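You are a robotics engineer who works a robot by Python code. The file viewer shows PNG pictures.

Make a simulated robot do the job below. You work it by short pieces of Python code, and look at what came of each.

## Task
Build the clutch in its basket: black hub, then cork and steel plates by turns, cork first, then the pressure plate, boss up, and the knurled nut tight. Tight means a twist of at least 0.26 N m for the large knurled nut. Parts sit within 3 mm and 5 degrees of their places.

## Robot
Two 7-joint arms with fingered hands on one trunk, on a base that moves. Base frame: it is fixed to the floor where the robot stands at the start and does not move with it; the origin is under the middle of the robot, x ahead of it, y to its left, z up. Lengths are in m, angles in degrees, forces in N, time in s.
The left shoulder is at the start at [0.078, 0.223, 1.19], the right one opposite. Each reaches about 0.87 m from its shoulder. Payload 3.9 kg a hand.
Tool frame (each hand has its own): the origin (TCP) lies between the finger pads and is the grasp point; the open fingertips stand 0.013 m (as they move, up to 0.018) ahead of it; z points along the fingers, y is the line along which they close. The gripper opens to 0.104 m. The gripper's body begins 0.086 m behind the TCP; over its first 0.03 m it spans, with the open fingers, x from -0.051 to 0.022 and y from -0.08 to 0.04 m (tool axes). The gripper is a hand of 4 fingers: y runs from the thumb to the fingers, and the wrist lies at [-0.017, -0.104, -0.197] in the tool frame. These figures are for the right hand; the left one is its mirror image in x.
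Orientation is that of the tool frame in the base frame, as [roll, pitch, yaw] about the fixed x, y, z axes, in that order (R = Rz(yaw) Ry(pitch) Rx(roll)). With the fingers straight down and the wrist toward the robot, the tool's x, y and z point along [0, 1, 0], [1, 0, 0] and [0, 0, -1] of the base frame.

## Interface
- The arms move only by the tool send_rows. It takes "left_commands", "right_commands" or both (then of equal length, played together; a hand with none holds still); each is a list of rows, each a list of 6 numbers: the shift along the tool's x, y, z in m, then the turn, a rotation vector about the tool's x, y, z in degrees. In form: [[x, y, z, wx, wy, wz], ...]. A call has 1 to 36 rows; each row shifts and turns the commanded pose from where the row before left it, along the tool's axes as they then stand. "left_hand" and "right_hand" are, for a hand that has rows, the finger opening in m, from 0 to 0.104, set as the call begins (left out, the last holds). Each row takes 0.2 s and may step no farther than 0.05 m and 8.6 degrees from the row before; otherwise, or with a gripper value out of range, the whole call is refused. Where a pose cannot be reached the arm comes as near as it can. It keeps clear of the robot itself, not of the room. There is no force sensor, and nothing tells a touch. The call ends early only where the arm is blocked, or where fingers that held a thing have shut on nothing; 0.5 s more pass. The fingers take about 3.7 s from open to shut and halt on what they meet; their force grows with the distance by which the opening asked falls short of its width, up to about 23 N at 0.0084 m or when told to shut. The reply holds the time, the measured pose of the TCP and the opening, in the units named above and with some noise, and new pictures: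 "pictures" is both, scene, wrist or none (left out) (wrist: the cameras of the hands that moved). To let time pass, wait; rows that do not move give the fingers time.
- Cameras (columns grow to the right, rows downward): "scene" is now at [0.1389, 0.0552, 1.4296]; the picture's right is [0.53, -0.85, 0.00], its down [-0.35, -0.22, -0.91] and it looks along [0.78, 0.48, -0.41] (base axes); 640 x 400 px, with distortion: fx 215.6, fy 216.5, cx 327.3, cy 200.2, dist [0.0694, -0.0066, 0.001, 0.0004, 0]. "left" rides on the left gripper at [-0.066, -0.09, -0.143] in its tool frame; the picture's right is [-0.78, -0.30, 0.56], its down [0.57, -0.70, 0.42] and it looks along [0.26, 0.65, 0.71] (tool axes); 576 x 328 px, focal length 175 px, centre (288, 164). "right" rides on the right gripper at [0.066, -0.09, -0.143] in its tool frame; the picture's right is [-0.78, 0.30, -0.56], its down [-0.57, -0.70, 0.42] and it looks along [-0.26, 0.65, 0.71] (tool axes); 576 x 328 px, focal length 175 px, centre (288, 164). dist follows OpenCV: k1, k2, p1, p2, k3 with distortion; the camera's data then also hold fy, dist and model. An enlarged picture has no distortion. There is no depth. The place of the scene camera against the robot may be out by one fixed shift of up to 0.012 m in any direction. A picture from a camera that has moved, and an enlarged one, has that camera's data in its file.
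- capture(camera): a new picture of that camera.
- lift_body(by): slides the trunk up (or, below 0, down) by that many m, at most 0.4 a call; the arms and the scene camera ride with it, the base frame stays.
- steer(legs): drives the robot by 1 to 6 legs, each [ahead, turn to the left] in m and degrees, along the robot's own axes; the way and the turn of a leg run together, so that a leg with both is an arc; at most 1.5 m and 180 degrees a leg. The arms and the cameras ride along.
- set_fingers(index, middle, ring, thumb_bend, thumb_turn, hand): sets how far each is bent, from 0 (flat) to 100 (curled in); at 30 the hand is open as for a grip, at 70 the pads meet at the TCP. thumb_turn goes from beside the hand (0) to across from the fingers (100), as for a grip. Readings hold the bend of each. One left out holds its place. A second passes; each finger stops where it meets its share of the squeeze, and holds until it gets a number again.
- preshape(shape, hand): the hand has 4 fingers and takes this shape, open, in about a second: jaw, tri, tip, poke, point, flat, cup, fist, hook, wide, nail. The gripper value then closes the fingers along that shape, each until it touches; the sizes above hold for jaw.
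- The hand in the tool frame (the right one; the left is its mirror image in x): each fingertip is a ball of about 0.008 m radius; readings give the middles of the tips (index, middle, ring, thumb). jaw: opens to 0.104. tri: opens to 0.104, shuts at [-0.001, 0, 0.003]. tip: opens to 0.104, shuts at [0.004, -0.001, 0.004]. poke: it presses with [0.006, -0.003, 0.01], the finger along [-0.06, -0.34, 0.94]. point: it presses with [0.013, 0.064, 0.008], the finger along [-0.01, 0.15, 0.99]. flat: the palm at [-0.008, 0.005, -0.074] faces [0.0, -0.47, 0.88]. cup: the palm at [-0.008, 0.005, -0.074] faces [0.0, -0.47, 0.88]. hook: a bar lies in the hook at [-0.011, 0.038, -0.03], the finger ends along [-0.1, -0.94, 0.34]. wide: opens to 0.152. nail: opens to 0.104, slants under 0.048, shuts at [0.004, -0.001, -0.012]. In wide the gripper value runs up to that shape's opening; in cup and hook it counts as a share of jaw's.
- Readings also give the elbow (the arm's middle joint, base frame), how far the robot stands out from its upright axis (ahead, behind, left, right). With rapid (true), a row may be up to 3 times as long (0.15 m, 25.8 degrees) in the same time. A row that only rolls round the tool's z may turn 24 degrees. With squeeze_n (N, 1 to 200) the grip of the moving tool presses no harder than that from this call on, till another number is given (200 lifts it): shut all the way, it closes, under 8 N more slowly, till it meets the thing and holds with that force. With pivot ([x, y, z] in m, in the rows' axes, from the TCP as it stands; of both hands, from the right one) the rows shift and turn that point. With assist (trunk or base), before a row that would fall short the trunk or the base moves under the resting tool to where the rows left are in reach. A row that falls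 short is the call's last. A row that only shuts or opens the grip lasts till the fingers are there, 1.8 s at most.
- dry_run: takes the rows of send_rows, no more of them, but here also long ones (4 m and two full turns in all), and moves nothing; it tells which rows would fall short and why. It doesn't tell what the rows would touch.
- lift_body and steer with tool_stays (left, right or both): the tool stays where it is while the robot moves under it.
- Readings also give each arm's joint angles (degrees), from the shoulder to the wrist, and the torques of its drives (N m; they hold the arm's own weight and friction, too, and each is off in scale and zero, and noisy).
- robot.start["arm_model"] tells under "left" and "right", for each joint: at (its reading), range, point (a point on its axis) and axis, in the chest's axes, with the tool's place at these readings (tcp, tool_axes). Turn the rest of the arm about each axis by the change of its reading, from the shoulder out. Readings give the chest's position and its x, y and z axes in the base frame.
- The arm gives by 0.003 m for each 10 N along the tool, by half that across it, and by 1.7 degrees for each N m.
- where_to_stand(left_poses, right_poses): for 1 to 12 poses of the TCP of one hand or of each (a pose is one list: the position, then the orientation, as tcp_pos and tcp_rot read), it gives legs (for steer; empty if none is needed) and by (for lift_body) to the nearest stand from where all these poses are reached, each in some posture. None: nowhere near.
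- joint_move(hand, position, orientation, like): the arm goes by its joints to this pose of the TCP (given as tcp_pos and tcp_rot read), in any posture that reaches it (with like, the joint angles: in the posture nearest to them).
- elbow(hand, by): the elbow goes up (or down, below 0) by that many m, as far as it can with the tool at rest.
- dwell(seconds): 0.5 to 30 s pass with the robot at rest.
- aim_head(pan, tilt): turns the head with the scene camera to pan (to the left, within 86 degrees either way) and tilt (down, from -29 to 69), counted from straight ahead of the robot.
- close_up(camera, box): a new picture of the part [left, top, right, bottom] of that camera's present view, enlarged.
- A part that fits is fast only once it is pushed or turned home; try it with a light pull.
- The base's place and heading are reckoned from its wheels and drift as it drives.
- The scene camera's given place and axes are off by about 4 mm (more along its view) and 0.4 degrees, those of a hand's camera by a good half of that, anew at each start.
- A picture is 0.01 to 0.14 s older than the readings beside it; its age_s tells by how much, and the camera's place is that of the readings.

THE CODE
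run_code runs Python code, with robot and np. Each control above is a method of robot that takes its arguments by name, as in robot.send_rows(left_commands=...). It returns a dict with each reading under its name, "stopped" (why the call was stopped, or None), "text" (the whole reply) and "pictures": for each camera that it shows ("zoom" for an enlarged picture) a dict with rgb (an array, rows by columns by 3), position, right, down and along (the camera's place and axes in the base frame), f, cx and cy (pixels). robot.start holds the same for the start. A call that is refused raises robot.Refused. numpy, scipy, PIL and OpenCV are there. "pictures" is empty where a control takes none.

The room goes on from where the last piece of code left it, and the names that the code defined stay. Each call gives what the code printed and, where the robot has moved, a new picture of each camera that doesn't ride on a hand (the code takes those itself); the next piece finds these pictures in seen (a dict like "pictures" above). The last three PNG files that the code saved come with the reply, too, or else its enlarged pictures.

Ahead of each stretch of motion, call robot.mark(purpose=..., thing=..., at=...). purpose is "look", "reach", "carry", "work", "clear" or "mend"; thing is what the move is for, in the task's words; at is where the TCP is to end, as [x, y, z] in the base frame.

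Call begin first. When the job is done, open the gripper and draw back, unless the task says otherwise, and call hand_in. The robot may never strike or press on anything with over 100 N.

Request:
begin()

```text
The code runs in /workdir/runs/start0.
t: 0.0
left_tcp_pos: [0.5081, 0.3304, 1.0829]
left_tcp_rot: [179.9, -0.1, 90.0]
left_finger_gap: 0.1037
left_shape: jaw
left_bend: [30.0, 30.0, 30.0, 30.0, 98.0]
left_fingertips: [[-0.0123, 0.0592, 0.0026], [0.0119, 0.0598, 0.0042], [0.035, 0.0599, 0.0002], [0.0003, -0.0607, 0.0013]]
left_joint angles: [23.6, 33.8, 11.7, 129.5, 36.1, -115.0, 19.2]
left_joint torques: [7.72, 6.11, 4.48, 4.53, -0.83, 0.78, 0.09]
left_elbow: [0.2117, 0.3757, 0.9852]
right_tcp_pos: [0.5367, -0.0424, 1.1488]
right_tcp_rot: [180.0, 0.1, 90.0]
right_finger_gap: 0.1037
right_shape: jaw
right_bend: [30.0, 30.0, 30.0, 30.0, 98.0]
right_fingertips: [[0.0121, 0.0589, 0.0031], [-0.0107, 0.06, 0.0046], [-0.0352, 0.0594, -0.0002], [-0.0007, -0.0592, 0.0013]]
right_joint angles: [78.0, 50.5, -41.0, 103.2, -118.2, 100.4, -122.2]
right_joint torques: [16.45, 5.15, 8.75, 0.74, 0.13, -0.22, 0.0]
right_elbow: [0.3404, -0.364, 1.2174]
trunk travel left (down, up): [-0.641, 0.299]
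robot x, y, heading: [0.0019, 0.0002, 0.3]
stands out: [0.614, 0.241, 0.451, 0.439]
chest position: [0.0006, -0.0006, 1.1882]
chest axes: [[1.0, 0.0, -0.0002], [0.0, 1.0, -0.0001], [0.0002, 0.0001, 1.0]]
head pan, tilt: [31.9, 24.1]
at 0 s; pictures: scene
```

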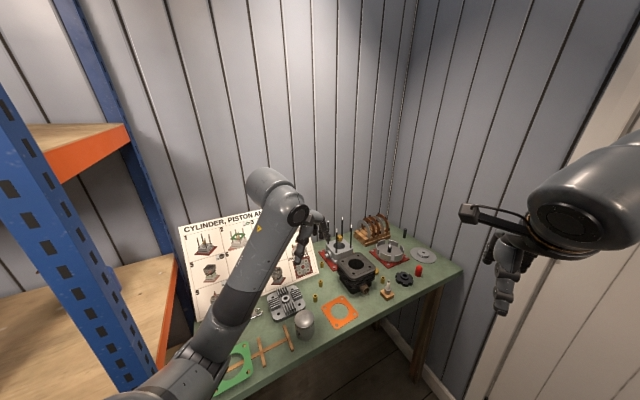

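```python
import numpy as np, json
from PIL import Image
print({k:v for k,v in robot.start.items() if k not in('pictures','text')})
p=robot.start['pictures']['scene']
print({k:v for k,v in p.items() if k!='rgb'})
def save(im,name): Image.fromarray(np.asarray(im).astype(np.uint8)).save(name)
r=robot.close_up(camera='scene',box=[320,195,470,305])
z=r['pictures']['zoom']; print({k:v for k,v in z.items() if k!='rgb'}, z['rgb'].shape); save(z['rgb'],'a.png')
r=robot.capture(camera='left'); save(r['pictures']['left']['rgb'],'b.png')
r=robot.capture(camera='right'); save(r['pictures']['right']['rgb'],'c.png')
```

```text
{'stopped': None, 't': 0.0, 'left_tcp_pos': [0.5081, 0.3304, 1.0829], 'left_tcp_rot': [179.9, -0.1, 90.0], 'left_finger_gap': 0.1037, 'left_shape': 'jaw', 'left_bend': [30.0, 30.0, 30.0, 30.0, 98.0], 'left_fingertips': [[-0.0123, 0.0592, 0.0026], [0.0119, 0.0598, 0.0042], [0.035, 0.0599, 0.0002], [0.0003, -0.0607, 0.0013]], 'left_joint angles': [23.6, 33.8, 11.7, 129.5, 36.1, -115.0, 19.2], 'left_joint torques': [7.72, 6.11, 4.48, 4.53, -0.83, 0.78, 0.09], 'left_elbow': [0.2117, 0.3757, 0.9852], 'right_tcp_pos': [0.5367, -0.0424, 1.1488], 'right_tcp_rot': [180.0, 0.1, 90.0], 'right_finger_gap': 0.1037, 'right_shape': 'jaw', 'right_bend': [30.0, 30.0, 30.0, 30.0, 98.0], 'right_fingertips': [[0.0121, 0.0589, 0.0031], [-0.0107, 0.06, 0.0046], [-0.0352, 0.0594, -0.0002], [-0.0007, -0.0592, 0.0013]], 'right_joint angles': [78.0, 50.5, -41.0, 103.2, -118.2, 100.4, -122.2], 'right_joint torques': [16.45, 5.15, 8.75, 0.74, 0.13, -0.22, 0.0], 'right_elbow': [0.3404, -0.364, 1.2174], 'trunk travel left (down, up)': [-0.641, 0.299], 'robot x, y, heading': [0.0019, 0.0002, 0.3], 'stands out': [0.614, 0.241, 0.451, 0.439], 'chest position': [0.0006, -0.0006, 1.1882], 'chest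 axes': [[1.0, 0.0, -0.0002], [0.0, 1.0, -0.0001], [0.0002, 0.0001, 1.0]], 'head pan, tilt': [31.9, 24.1], 'arm_model': {'left': {'at': [23.6, 33.81, 11.7, 129.55, 36.14, -114.98, 19.16], 'range': [[-66.0, 170.0], [-23.0, 147.0], [-147.0, 147.0], [2.0, 144.0], [-164.0, 164.0], [-115.0, 115.0], [-172.0, 172.0]], 'point': [[0.0698, 0.1535, 0.0001], [0.078, 0.2225, 0.0017], [0.1113, 0.2687, -0.0637], [0.215, 0.3781, -0.202], [0.2873, 0.3589, -0.1171], [0.4029, 0.3481, 0.0926], [0.4361, 0.3481, 0.0487]], 'axis': [[0.0001, -0.9553, -0.2956], [0.9163, -0.1183, 0.3826], [-0.3838, -0.5328, 0.7542], [0.298, -0.8445, -0.4449], [-0.4296, 0.2976, -0.8526], [-0.262, -0.9446, -0.1977], [-0.602, -0.0001, 0.7985]], 'slides': [False, False, False, False, False, False, False], 'tcp': [0.5074, 0.3314, -0.1039], 'tool_axes': [[0.0, 1.0, 0.0001], [1.0, 0.0, 0.0002], [0.0002, 0.0001, -1.0]]}, 'right': {'at': [78.01, 50.53, -40.98, 103.21, -118.22, 100.44, -122.2], 'range': [[-66.0, 170.0], [-23.0, 147.0], [-147.0, 147.0], [2.0, 144.0], [-164.0, 164.0], [-115.0, 115.0], [-172.0, 172.0]], 'point': [[0.0698, -0.1536, 0.0001], [0.0899, -0.2183, 0.0156], [0.1608, -0.2683, 0.0153], [0.3414, -0.3635, 0.0287], [0.4022, -0.2846, 0.0821], [0.4322, -0.0589, 0.1574], [0.4653, -0.0589, 0.1135]], 'axis': [[-0.0001, -0.9554, 0.2955], [-0.2076, -0.289, -0.9345], [0.8172, -0.5763, -0.0033], [-0.2697, -0.3875, 0.8815], [0.309, 0.8322, 0.4604], [-0.676, 0.5327, -0.5091], [0.6019, 0.0005, -0.7986]], 'slides': [False, False, False, False, False, False, False], 'tcp': [0.5367, -0.042, -0.0391], 'tool_axes': [[-0.0005, 1.0, 0.0003], [1.0, 0.0005, 0.0001], [0.0001, 0.0003, -1.0]]}}}
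{'position': array([0.1389, 0.0552, 1.4296]), 'right': array([ 0.5279, -0.8493,  0.    ]), 'down': array([-0.3473, -0.2159, -0.9126]), 'along': array([ 0.775 ,  0.4818, -0.4089]), 'f': 215.6, 'cx': 327.3, 'cy': 200.2, 'fy': 216.5, 'dist': array([ 0.0694, -0.0066,  0.001 ,  0.0004,  0.    ]), 'model': 'radial', 'age_s': 0.038}
{'position': array([0.1389, 0.0552, 1.4296]), 'right': array([ 0.5279, -0.8493,  0.    ]), 'down': array([-0.3473, -0.2159, -0.9126]), 'along': array([ 0.775 ,  0.4818, -0.4089]), 'f': 793.7, 'cx': 78.0, 'cy': 18.9, 'age_s': 0.038} (397, 640, 3)
at 0 s; pictures: a.png, b.png, c.png
```

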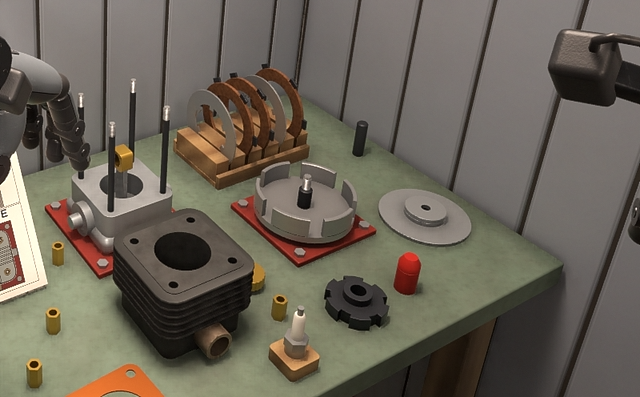

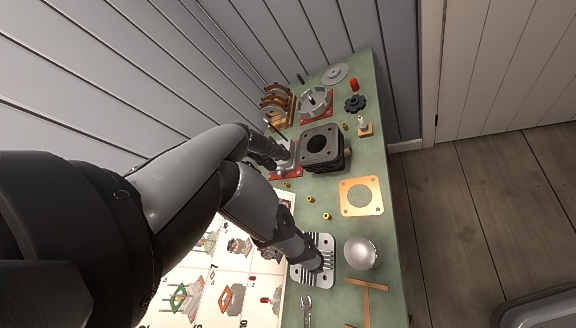

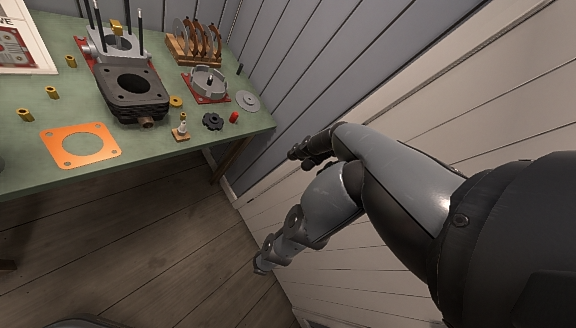

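```python
PICS={}
def zoom(cam,box,name,up=1):
    r=robot.close_up(camera=cam,box=[int(b) for b in box]); z=r['pictures']['zoom']; PICS[name]=z
    im=Image.fromarray(z['rgb'].astype(np.uint8))
    if up!=1: im=im.resize((int(im.width*up),int(im.height*up)),Image.LANCZOS)
    im.save(name+'.png'); return z
z1=zoom('scene',[350,205,410,255],'z1',1.5)
z2=zoom('scene',[365,235,445,295],'z2',1.5)
z3=zoom('right',[155,5,275,140],'z3',1.5)
for z in (z1,z2,z3): print({k:v for k,v in z.items() if k!='rgb'}, z['rgb'].shape)
```

```text
{'position': array([0.1389, 0.0552, 1.4296]), 'right': array([ 0.5279, -0.8493,  0.    ]), 'down': array([-0.3473, -0.2159, -0.9126]), 'along': array([ 0.775 ,  0.4818, -0.4089]), 'f': 1725.4, 'cx': -97.9, 'cy': -37.7, 'age_s': 0.038} (397, 640, 3)
{'position': array([0.1389, 0.0552, 1.4296]), 'right': array([ 0.5279, -0.8493,  0.    ]), 'down': array([-0.3473, -0.2159, -0.9126]), 'along': array([ 0.775 ,  0.4818, -0.4089]), 'f': 1448.6, 'cx': -191.8, 'cy': -227.7, 'age_s': 0.038} (397, 640, 3)
{'position': array([0.4464, 0.0246, 1.2916]), 'right': array([ 0.2971, -0.7753,  0.5575]), 'down': array([-0.7006, -0.5736, -0.4243]), 'along': array([ 0.6487, -0.2645, -0.7135]), 'f': 425.0, 'cx': 465.4, 'cy': 386.3, 'age_s': 0.04} (328, 576, 3)
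at 0 s; pictures: z1.png, z2.png, z3.png
```

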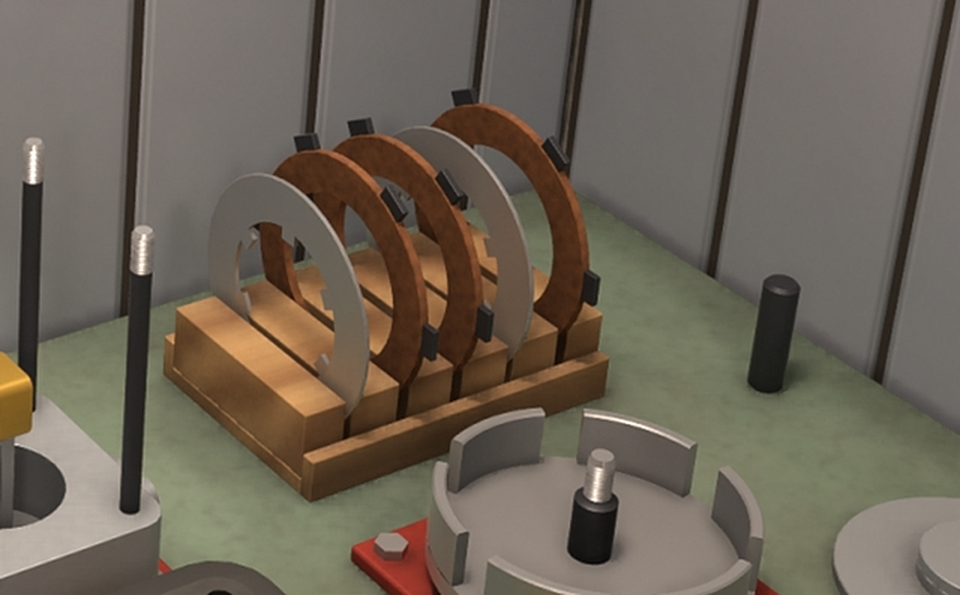

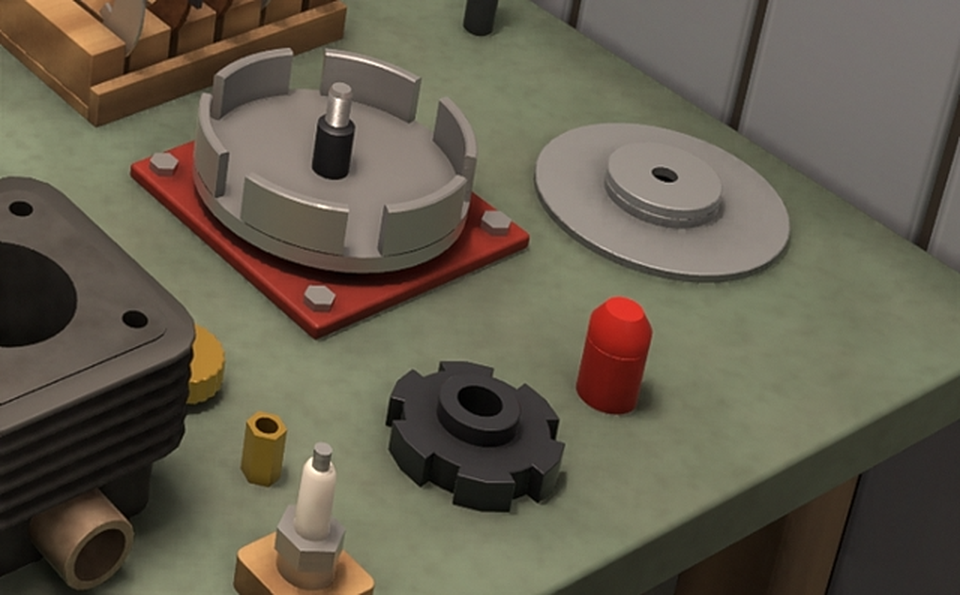

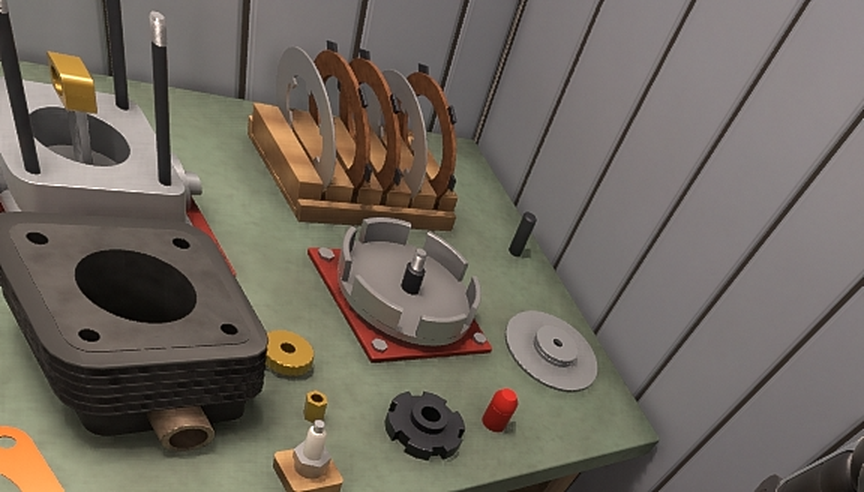

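```python
z4=zoom('left',[255,55,385,145],'z4',1.5)
z5=zoom('right',[160,55,270,140],'z5',1.5)
z6=zoom('scene',[170,200,330,330],'z6',1.5)
for z in (z4,z5): print({k:v for k,v in z.items() if k!='rgb'}, z['rgb'].shape)
```

```text
{'position': array([0.4171, 0.2649, 1.2263]), 'right': array([-0.2961, -0.7763, -0.5564]), 'down': array([-0.7014,  0.5721, -0.425 ]), 'along': array([ 0.6484,  0.2644, -0.7139]), 'f': 637.6, 'cx': 171.4, 'cy': 397.2, 'age_s': 0.02} (328, 576, 3)
{'position': array([0.4464, 0.0246, 1.2916]), 'right': array([ 0.2971, -0.7753,  0.5575]), 'down': array([-0.7006, -0.5736, -0.4243]), 'along': array([ 0.6487, -0.2645, -0.7135]), 'f': 675.1, 'cx': 569.7, 'cy': 420.6, 'age_s': 0.04} (328, 576, 3)
at 0 s; pictures: z4.png, z5.png, z6.png
```

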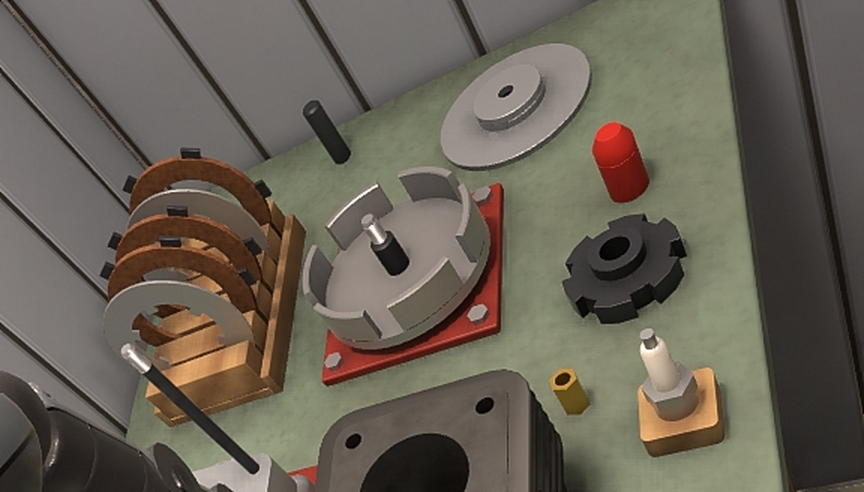

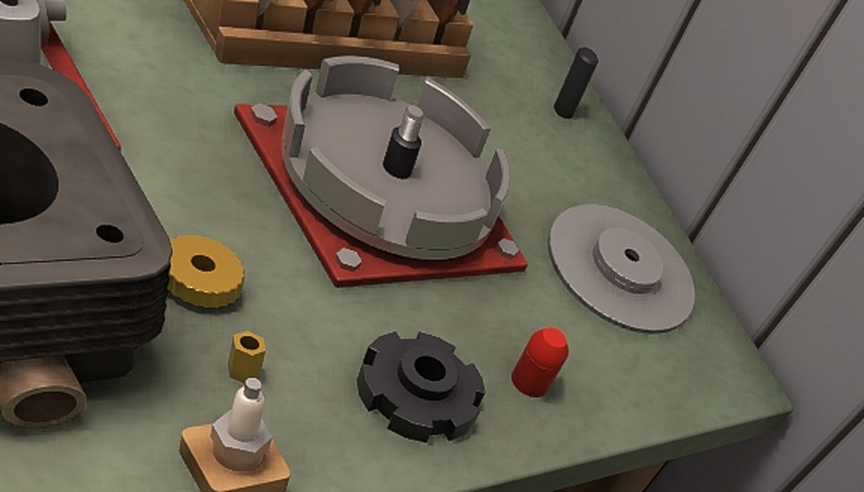

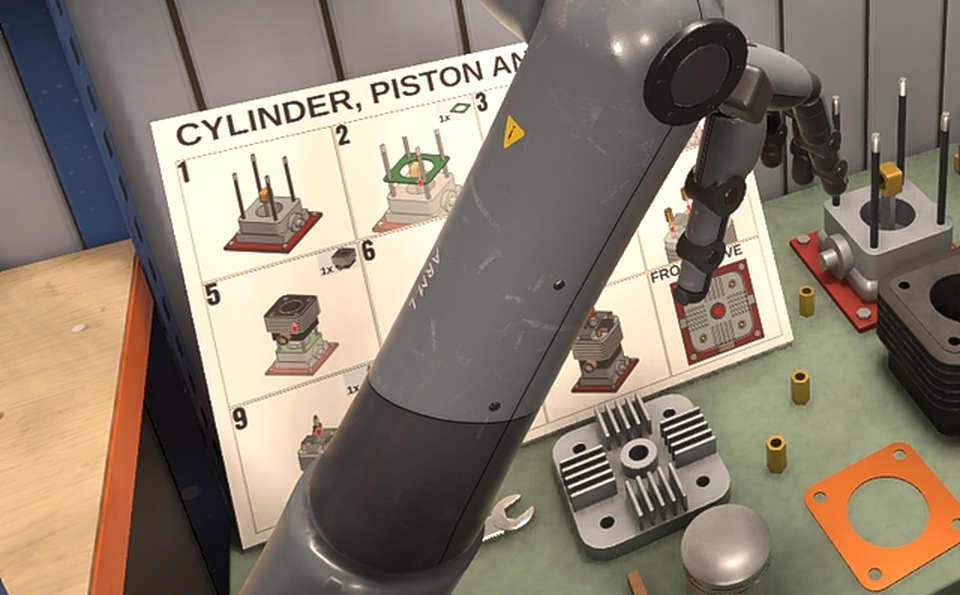

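```python
import cv2
from scipy.spatial.transform import Rotation as Rot
def ray(z,u,v,up=1.0):
    u=(u+0.5)/up-0.5; v=(v+0.5)/up-0.5
    if 'dist' in z and z.get('dist') is not None:
        K=np.array([[z['f'],0,z['cx']],[0,z['fy'],z['cy']],[0,0,1]])
        x,y=cv2.undistortPoints(np.array([[[u,v]]],float),K,np.array(z['dist']))[0,0]
    else: x=(u-z['cx'])/z['f']; y=(v-z['cy'])/z['f']
    d=x*np.array(z['right'])+y*np.array(z['down'])+np.array(z['along'])
    return np.array(z['position']),d/np.linalg.norm(d)
def tri(*rays):
    A=np.zeros((3,3));b=np.zeros(3)
    for o,d in rays:
        M=np.eye(3)-np.outer(d,d);A+=M;b+=M@o
    p=np.linalg.solve(A,b)
    return p,[round(1000*np.linalg.norm(np.cross(p-o,d)),1) for o,d in rays]
def onz(z,u,v,h,up=1.0):
    o,d=ray(z,u,v,up); return o+d*(h-o[2])/d[2]
def proj(z,P,up=1.0):
    P=np.atleast_2d(P)-np.array(z['position'])
    x=P@np.array(z['right']);y=P@np.array(z['down']);w=P@np.array(z['along'])
    x=x/w;y=y/w; fy=z['f']
    if 'dist' in z and z.get('dist') is not None:
        k1,k2,p1,p2,k3=z['dist'];r2=x*x+y*y;s=1+k1*r2+k2*r2**2+k3*r2**3
        x,y=x*s+2*p1*x*y+p2*(r2+2*x*x),y*s+p1*(r2+2*y*y)+2*p2*x*y; fy=z['fy']
    return (np.stack([x*z['f']+z['cx'],y*fy+z['cy']],1)+0.5)*up-0.5
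np.set_printoptions(precision=4,suppress=True,linewidth=150)
pts={'stud top':[(z2,340,89),(z4,368,219),(z5,414,111)],
'bolt near':[(z2,319,296),(z4,478,313),(z5,348,257)],
'bolt left':[(z2,163,161),(z4,333,360),(z5,264,112)],
'bolt right':[(z2,496,221),(z4,482,194),(z5,508,246)],
'pp hole':[(z2,664,174),(z4,505,91),(z5,632,255)],
'hub hole':[(z2,480,400),(z4,615,249),(z5,430,368)],
'red cap':[(z2,622,309),(z4,611,134),(z5,551,337)],
'plug':[(z2,323,449),(z4,646,334),(z5,253,385)],
'brass':[(z2,266,424),(z4,564,379),(z5,249,342)],
'red corner':[(z2,316,334),(z4,501,331),(z5,337,284)],
'black pin top':[(z1,780,285),(z4,311,106),(z5,587,55)],
}
for k,v in pts.items(): print(k,*tri(*[ray(z,u,w,1.5) for z,u,w in v]))
```

```text
stud top [0.9479 0.2359 0.8689] [np.float64(4.9), np.float64(5.6), np.float64(1.7)]
bolt near [0.8764 0.2168 0.816 ] [np.float64(4.7), np.float64(5.6), np.float64(2.1)]
bolt left [0.929  0.3052 0.8149] [np.float64(5.0), np.float64(5.8), np.float64(1.8)]
bolt right [0.9668 0.1666 0.8144] [np.float64(4.7), np.float64(5.6), np.float64(2.0)]
pp hole [1.0352 0.1097 0.8171] [np.float64(5.4), np.float64(5.4), np.float64(2.0)]
hub hole [0.8357 0.1427 0.8283] [np.float64(5.0), np.float64(5.5), np.float64(2.4)]
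red cap [0.8909 0.1052 0.8486] [np.float64(5.3), np.float64(6.1), np.float64(2.3)]
plug [0.73   0.1755 0.8749] [np.float64(4.5), np.float64(4.2), np.float64(2.5)]
brass [0.7793 0.2076 0.8299] [np.float64(4.7), np.float64(5.4), np.float64(2.6)]
red corner [0.8621 0.2125 0.8077] [np.float64(5.4), np.float64(6.7), np.float64(2.6)]
black pin top [1.1317 0.2145 0.8522] [np.float64(5.1), np.float64(5.6), np.float64(1.3)]
at 0 s; pictures: none, as the robot has not moved
```

```python
def ortho(z,h,x0,x1,y0,y1,res,grid=0.1):
    xs=np.arange(x1,x0,-res); ys=np.arange(y1,y0,-res)
    X,Y=np.meshgrid(xs,ys,indexing='ij')
    P=np.stack([X.ravel(),Y.ravel(),np.full(X.size,h)],1)
    uv=proj(z,P); w=(P-z['position'])@z['along']
    rr=np.linalg.norm(P-z['position'],axis=1); uv[w<0.35*rr]=-10
    im=cv2.remap(z['rgb'].astype(np.uint8),uv[:,0].reshape(X.shape).astype(np.float32),uv[:,1].reshape(X.shape).astype(np.float32),cv2.INTER_CUBIC)
    im=np.ascontiguousarray(im)
    if grid:
        ov=im.copy()
        for x in np.arange(np.ceil(x0/grid)*grid,x1,grid):
            r=int(round((x1-x)/res)); cv2.line(ov,(0,r),(im.shape[1],r),(0,255,255),1); cv2.putText(im,'%.2f'%x,(0,r-2),0,0.4,(255,255,0),1)
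        for y in np.arange(np.ceil(y0/grid)*grid,y1,grid):
            c=int(round((y1-y)/res)); cv2.line(ov,(c,0),(c,im.shape[0]),(0,255,255),1); cv2.putText(im,'%.2f'%y,(c+2,12),0,0.4,(255,255,0),1)
        im=cv2.addWeighted(im,0.75,ov,0.25,0)
    return im
S0=robot.capture(camera='scene')['pictures']['scene']
R0=robot.capture(camera='right')['pictures']['right']
L0=robot.capture(camera='left')['pictures']['left']
save(ortho(S0,0.80,-0.2,1.5,-0.5,1.1,0.002),'a.png')
save(ortho(R0,0.0,-0.3,1.5,-0.9,0.9,0.002),'b.png')
save(ortho(L0,0.0,-0.3,1.5,-0.9,0.9,0.002),'c.png')
```

```text
at 0 s; pictures: a.png, b.png, c.png
```

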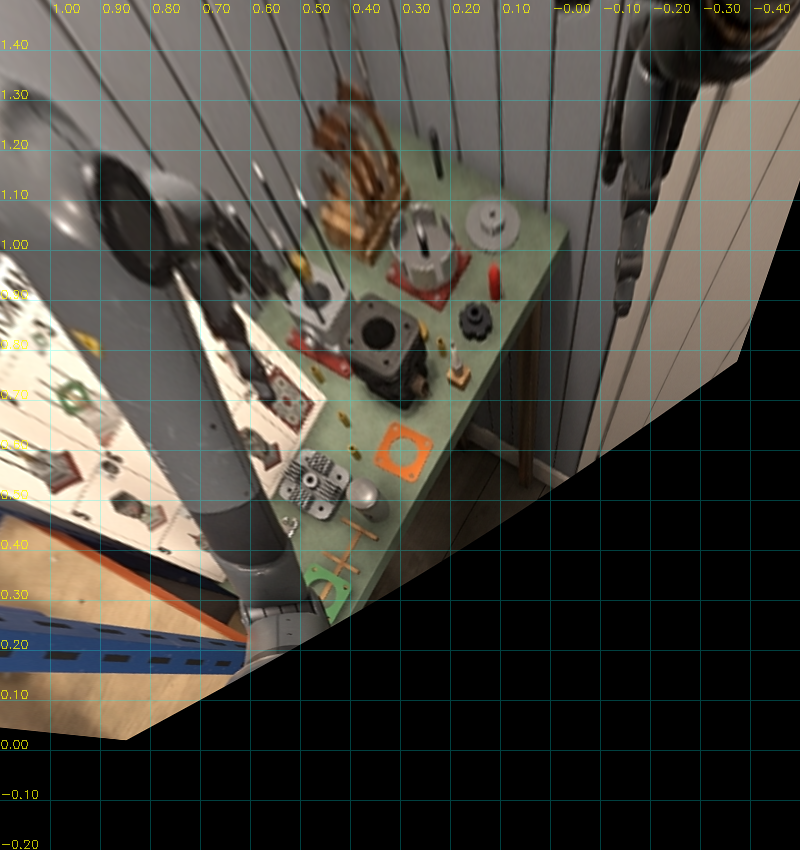

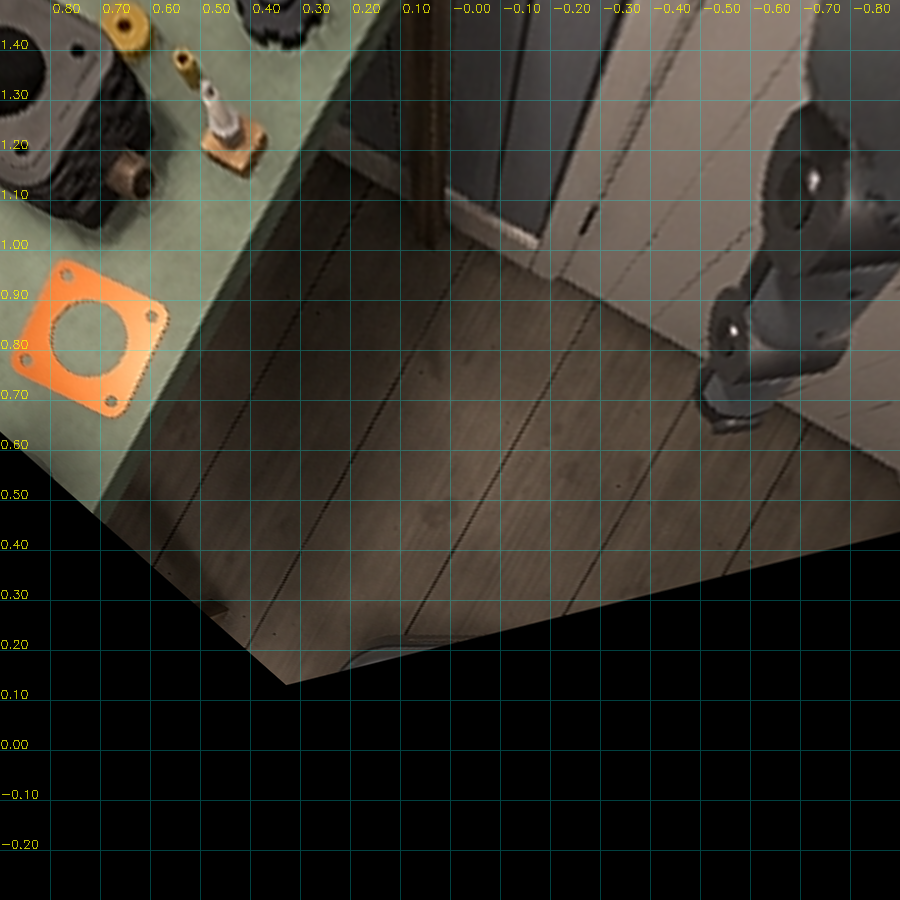

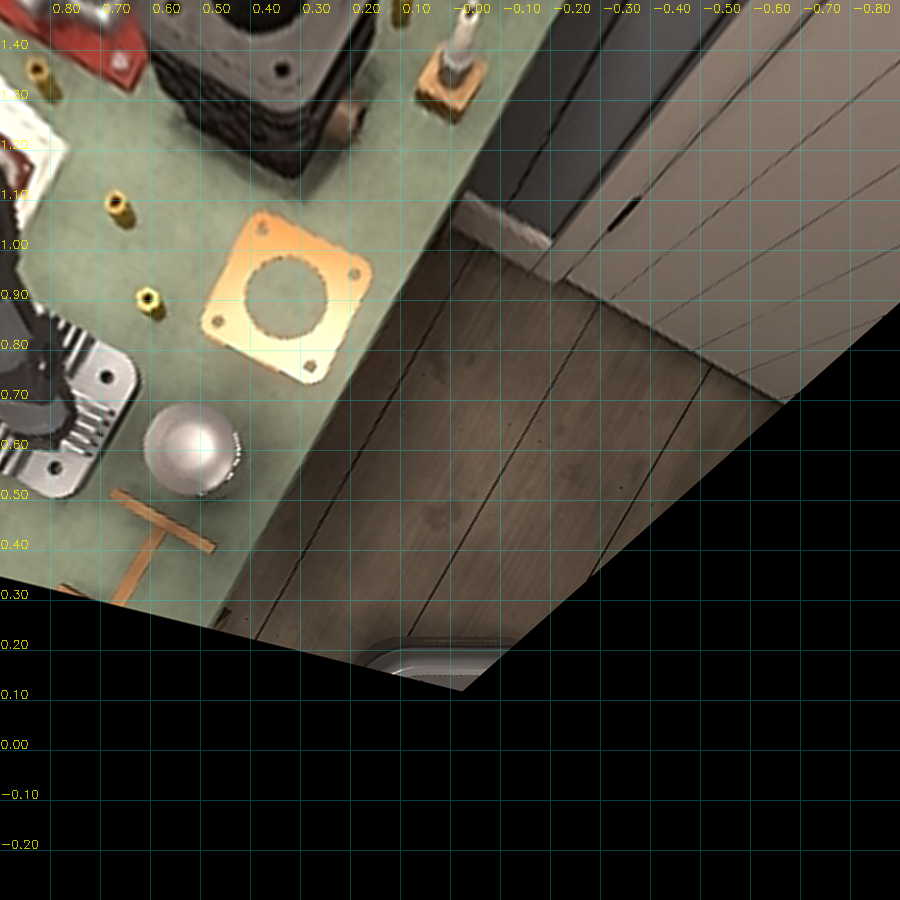

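```python
from scipy.optimize import least_squares
def adj(z,dp,dr):
    Rm=Rot.from_rotvec(dr).as_matrix(); o=dict(z)
    o['position']=np.array(z['position'])+dp
    for k in('right','down','along'): o[k]=Rm@np.array(z[k])
    return o
def camid(z): return 0 if z['position'][2]>1.4 else (1 if z['position'][1]>0.2 else 2)
keys=list(pts)
P0=np.array([tri(*[ray(z,u,w,1.5) for z,u,w in pts[k]])[0] for k in keys])
def res(x):
    c=x[:18].reshape(3,6);P=x[18:].reshape(-1,3);r=[]
    for k,p in zip(keys,P):
        for z,u,v in pts[k]:
            i=camid(z); r+=list((proj(adj(z,c[i,:3],c[i,3:]),p,1.5)[0]-[u,v])/1.0)
    r+=list(c[0,:3]/0.008)+list(c[1:,:3].ravel()/0.002)+list(c[0,3:]/0.005)+list(c[1:,3:].ravel()/0.003)
    return np.array(r)
s=least_squares(res,np.r_[np.zeros(18),P0.ravel()],x_scale=0.001)
C0=s.x[:18].reshape(3,6);print(C0, np.sqrt(np.mean(s.fun[:-18]**2)))
for k,p in zip(keys,s.x[18:].reshape(-1,3)): print(k,p)
A=lambda z: adj(z,C0[camid(z),:3],C0[camid(z),3:])
more={'stud shoulder bottom':[(z2,332,168),(z4,398,265),(z5,399,168)],
'rack near corner top':[(z1,313,459),(z4,281,390),(z5,221,32)],
'rack far corner top':[(z1,608,360),(z4,297,220),(z5,468,54)],
'tab far top':[(z1,462,92),(z4,191,151),(z3,423,65)],
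'tab2 top':[(z1,361,121),(z4,177,209),(z3,364,50)],
'tab1 top':[(z1,306,136),(z4,169,240),(z3,331,42)],
'crank stud':[(z1,143,231),(z4,129,350),(z3,157,16)],
}
for k,v in more.items(): print(k,*tri(*[ray(A(z),u,w,1.5) for z,u,w in v]))
```

```text
[[-0.005  -0.006  -0.0027  0.0019  0.0018  0.0007]
 [ 0.0009  0.0001  0.0012 -0.     -0.003  -0.0008]
 [-0.0006  0.0002 -0.001  -0.0014  0.0026  0.0008]] 0.5224570444559641
stud top [0.9466 0.2345 0.8672]
bolt near [0.8776 0.2157 0.8118]
bolt left [0.9286 0.3041 0.8123]
bolt right [0.9673 0.1652 0.811 ]
pp hole [1.035  0.1082 0.8146]
hub hole [0.8377 0.1413 0.8233]
red cap [0.8925 0.1035 0.8444]
plug [0.7317 0.1743 0.8696]
brass [0.7813 0.2068 0.8243]
red corner [0.8638 0.2116 0.8031]
black pin top [1.1269 0.2126 0.8525]
stud shoulder bottom [0.9507 0.2345 0.8222] [np.float64(0.3), np.float64(0.2), np.float64(0.2)]
rack near corner top [0.9439 0.3447 0.8203] [np.float64(5.1), np.float64(9.8), np.float64(4.7)]
rack far corner top [1.0857 0.2699 0.8169] [np.float64(2.0), np.float64(3.3), np.float64(1.8)]
tab far top [0.9911 0.3014 0.9703] [np.float64(13.6), np.float64(15.8), np.float64(10.8)]
tab2 top [0.9542 0.3266 0.9679] [np.float64(13.6), np.float64(16.0), np.float64(10.9)]
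tab1 top [0.9357 0.34   0.9664] [np.float64(14.1), np.float64(16.0), np.float64(10.9)]
crank stud [0.8349 0.3708 0.9761] [np.float64(0.1), np.float64(1.0), np.float64(1.0)]
at 0 s; pictures: none, as the robot has not moved
```

```python
TH=np.radians(-29.5)
U=np.array([np.cos(TH),np.sin(TH),0]);V=np.array([-np.sin(TH),np.cos(TH),0]);Zv=np.array([0,0,1.])
RM=np.stack([U,V,Zv],1)
room=lambda p: np.asarray(p)@RM
more={'c3 back':[(z1,463,97),(z4,129,185),(z3,423,68)],
'c3 front':[(z1,556,155),(z4,191,153),(z3,451,113)],
'c3 side':[(z1,591,287),(z4,263,190),(z3,452,183)],
'c2 back':[(z1,361,127),(z4,114,241),(z3,364,54)],
'c2 front':[(z1,450,187),(z4,177,211),(z3,393,101)],
'c2 side':[(z1,485,323),(z4,253,247),(z3,397,177)],
'c1 back':[(z1,306,142),(z4,107,271),(z3,331,46)],
'c1 front':[(z1,394,205),(z4,170,243),(z3,363,95)],
'c1 side':[(z1,429,342),(z4,247,279),(z3,367,175)],
'rack near corner bottom':[(z1,311,501),(z4,281,392),(z5,222,62)],
'rack back corner top':[(z1,164,338),(z4,147,396),(z3,249,119)],
'cyl hole':[(z2,134,319),(z4,484,405),(z5,110,233)],
'cyl hole2':[(z2,21,208),(z4,353,441),(z5,34,97)],
}
for k,v in more.items():
    p,e=tri(*[ray(A(z),u,w,1.5) for z,u,w in v]);print(k,p,room(p),np.array(e))
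for k,p in zip(keys,s.x[18:].reshape(-1,3)): print(k,room(p))
for n,(z,u,v) in {'table front right':(z5,792,408),'table right edge':(z5,560,40),'back corner':(z1,562,185),'back edge':(z1,60,336),'right edge':(z1,900,392),'front edge':(z5,450,490)}.items():
    print(n,room(onz(A(z),u,v,0.80,1.5)))
print('nut',onz(A(z5),203,263,0.812,1.5),room(onz(A(z5),203,263,0.812,1.5)))
save(ortho(A(z5),0.814,0.74,1.12,0.02,0.36,0.0004,0.02),'a.png')
save(ortho(A(z2),0.814,0.74,1.12,0.02,0.36,0.0004,0.02),'b.png')
```

```text
c3 back [1.108  0.3498 0.912 ] [0.7921 0.85   0.912 ] [0.4 0.3 0.4]
c3 front [1.076  0.2994 0.9138] [0.789  0.7905 0.9138] [1.1 0.6 1.2]
c3 side [1.0671 0.2759 0.8618] [0.7929 0.7656 0.8618] [0.8 0.6 0.4]
c2 back [1.0584 0.377  0.9124] [0.7356 0.8493 0.9124] [0.9 0.5 0.4]
c2 front [1.0271 0.3272 0.9142] [0.7328 0.7906 0.9142] [1.4 0.7 1.2]
c2 side [1.0156 0.3031 0.8633] [0.7347 0.7639 0.8633] [0.9 0.4 0.5]
c1 back [1.0324 0.3904 0.913 ] [0.7063 0.8482 0.913 ] [0.7 0.5 0.3]
c1 front [1.0076 0.3425 0.9111] [0.7083 0.7943 0.9111] [1.2 0.7 1.6]
c1 side [0.9933 0.3181 0.861 ] [0.7079 0.766  0.861 ] [1.2 0.5 1. ]
rack near corner bottom [0.9553 0.3476 0.7977] [0.6603 0.773  0.7977] [0.9 0.5 0.4]
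rack back corner top [0.9871 0.4256 0.835 ] [0.6496 0.8565 0.835 ] [4.5 8.5 5. ]
cyl hole [0.7437 0.2496 0.8838] [0.5244 0.5834 0.8838] [0.6 0.6 0.1]
cyl hole2 [0.7787 0.3108 0.8844] [0.5247 0.654  0.8844] [0.4 0.2 0.2]
stud top [0.7084 0.6702 0.8672]
bolt near [0.6576 0.6199 0.8118]
bolt left [0.6585 0.722  0.8123]
bolt right [0.7606 0.6201 0.811 ]
pp hole [0.8475 0.6039 0.8146]
hub hole [0.6595 0.5355 0.8233]
red cap [0.7259 0.5296 0.8444]
plug [0.551  0.5121 0.8696]
brass [0.5782 0.5647 0.8243]
red corner [0.6476 0.6095 0.8031]
black pin top [0.8761 0.74   0.8525]
table front right [0.9183 0.4705 0.8   ]
table right edge [0.9183 0.8124 0.8   ]
back corner [0.9248 0.9154 0.8   ]
back edge [0.6366 0.9201 0.8   ]
right edge [0.9265 0.7108 0.8   ]
front edge [0.6452 0.4735 0.8   ]
nut [0.8146 0.2548 0.812 ] [0.5835 0.6229 0.812 ]
at 0 s; pictures: a.png, b.png
```

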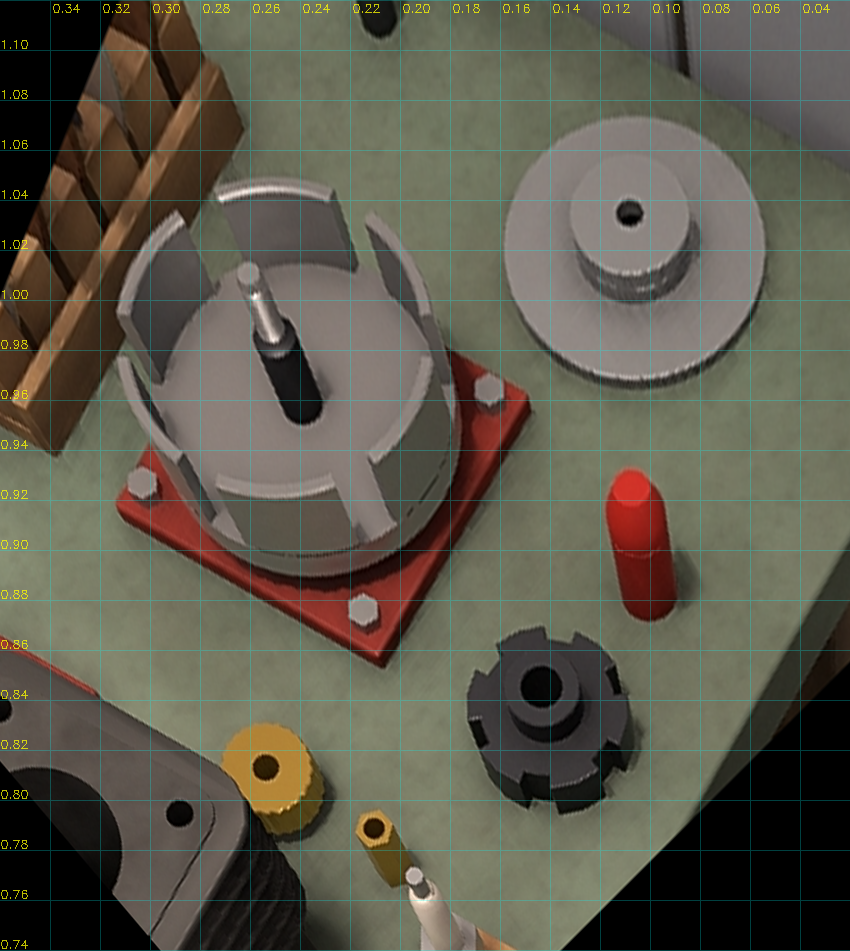

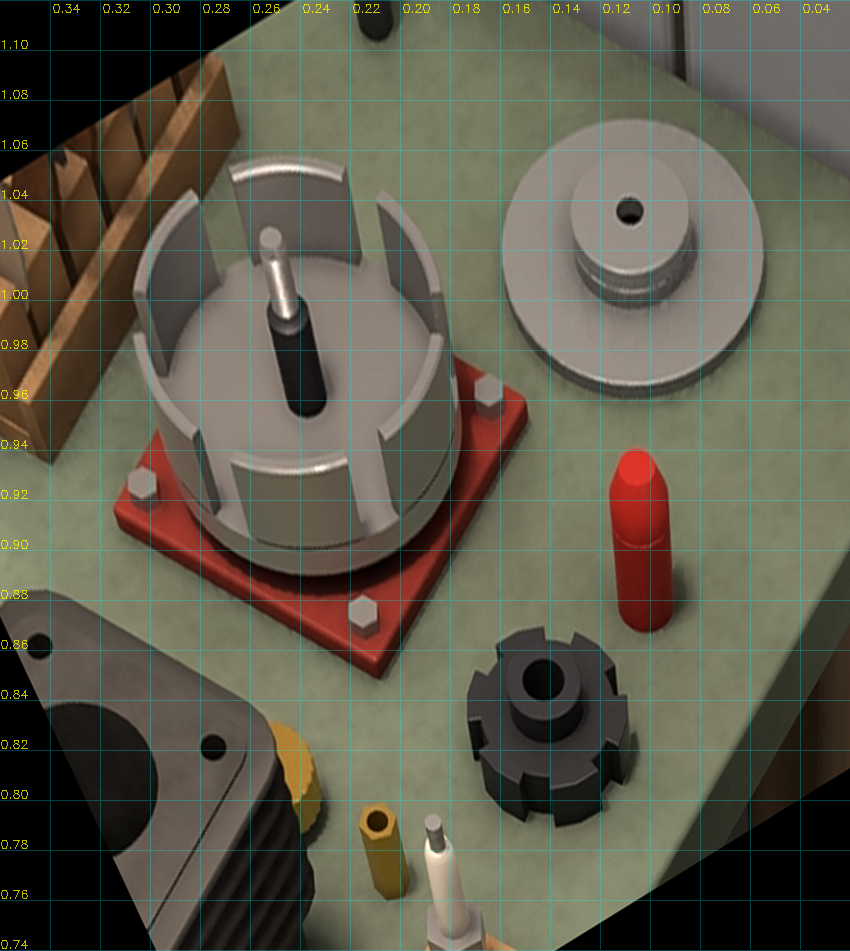

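```python
AM=robot.start['arm_model']
def fk(hand,q):
    m=AM[hand];T=np.eye(4);pts=[];axs=[]
    for i in range(7):
        a=np.array(m['axis'][i]);a=a/np.linalg.norm(a);p=np.array(m['point'][i])
        pts.append(T[:3,:3]@p+T[:3,3]);axs.append(T[:3,:3]@a)
        th=np.radians(q[i]-m['at'][i]);K=np.array([[0,-a[2],a[1]],[a[2],0,-a[0]],[-a[1],a[0],0]])
        Rm=np.eye(3)+np.sin(th)*K+(1-np.cos(th))*K@K
        E=np.eye(4);E[:3,:3]=Rm;E[:3,3]=p-Rm@p;T=T@E
    return T[:3,:3]@np.array(m['tcp'])+T[:3,3],T[:3,:3]@np.array(m['tool_axes']).T,np.array(pts),np.array(axs)
for h in('left','right'):
    p,Rm,P,Ax=fk(h,np.zeros(7));print(h,p,Rm,P,Ax,sep='\n')
h1=zoom('scene',[265,185,345,275],'h1',1.5)
h2=zoom('scene',[440,150,640,330],'h2',1.5)
h3=zoom('right',[235,110,385,290],'h3',1.5)
print(robot.dry_run(left_commands=[[0,0.1,0,0,0,0]])['text'])
```

```text
left
[ 0.0351  0.2678 -0.8497]
[[ 0.0001  0.7988 -0.6016]
 [ 1.     -0.0001  0.    ]
 [-0.0001 -0.6016 -0.7988]]
[[ 0.0698  0.1535  0.0001]
 [ 0.0698  0.223   0.0001]
 [ 0.0698  0.223  -0.0867]
 [ 0.0996  0.223  -0.289 ]
 [ 0.0698  0.223  -0.3982]
 [ 0.0699  0.2845 -0.6299]
 [ 0.07    0.2845 -0.6849]]
[[ 0.0001 -0.9553 -0.2956]
 [ 1.      0.      0.0002]
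 [-0.0002 -0.      1.    ]
 [ 0.     -1.     -0.    ]
 [-0.0002  0.      1.    ]
 [-0.0001 -1.      0.    ]
 [-0.0003  0.0001  1.    ]]
right
[ 0.0353 -0.2678 -0.8497]
[[-0.0001  0.7988 -0.6015]
 [ 1.      0.0002  0.0002]
 [ 0.0003 -0.6015 -0.7988]]
[[ 0.0698 -0.1536  0.0001]
 [ 0.0698 -0.2231  0.0001]
 [ 0.0698 -0.2231 -0.0867]
 [ 0.0996 -0.223  -0.2891]
 [ 0.0699 -0.2231 -0.3981]
 [ 0.07   -0.2847 -0.6299]
 [ 0.07   -0.2847 -0.6849]]
[[-0.0001 -0.9553  0.2955]
 [-1.      0.0001 -0.0002]
 [ 0.0002  0.0002 -1.    ]
 [-0.     -1.     -0.0002]
 [ 0.0003  0.0001 -1.    ]
 [ 0.     -1.     -0.0002]
 [ 0.0003  0.0002 -1.    ]]
every row is in reach
left fingertips at the last pose, as now bent (base frame): [[0.667, 0.319, 1.081], [0.668, 0.342, 1.08], [0.668, 0.366, 1.084], [0.548, 0.331, 1.083]]
at 0 s; pictures: scene, h1.png, h2.png, h3.png
```

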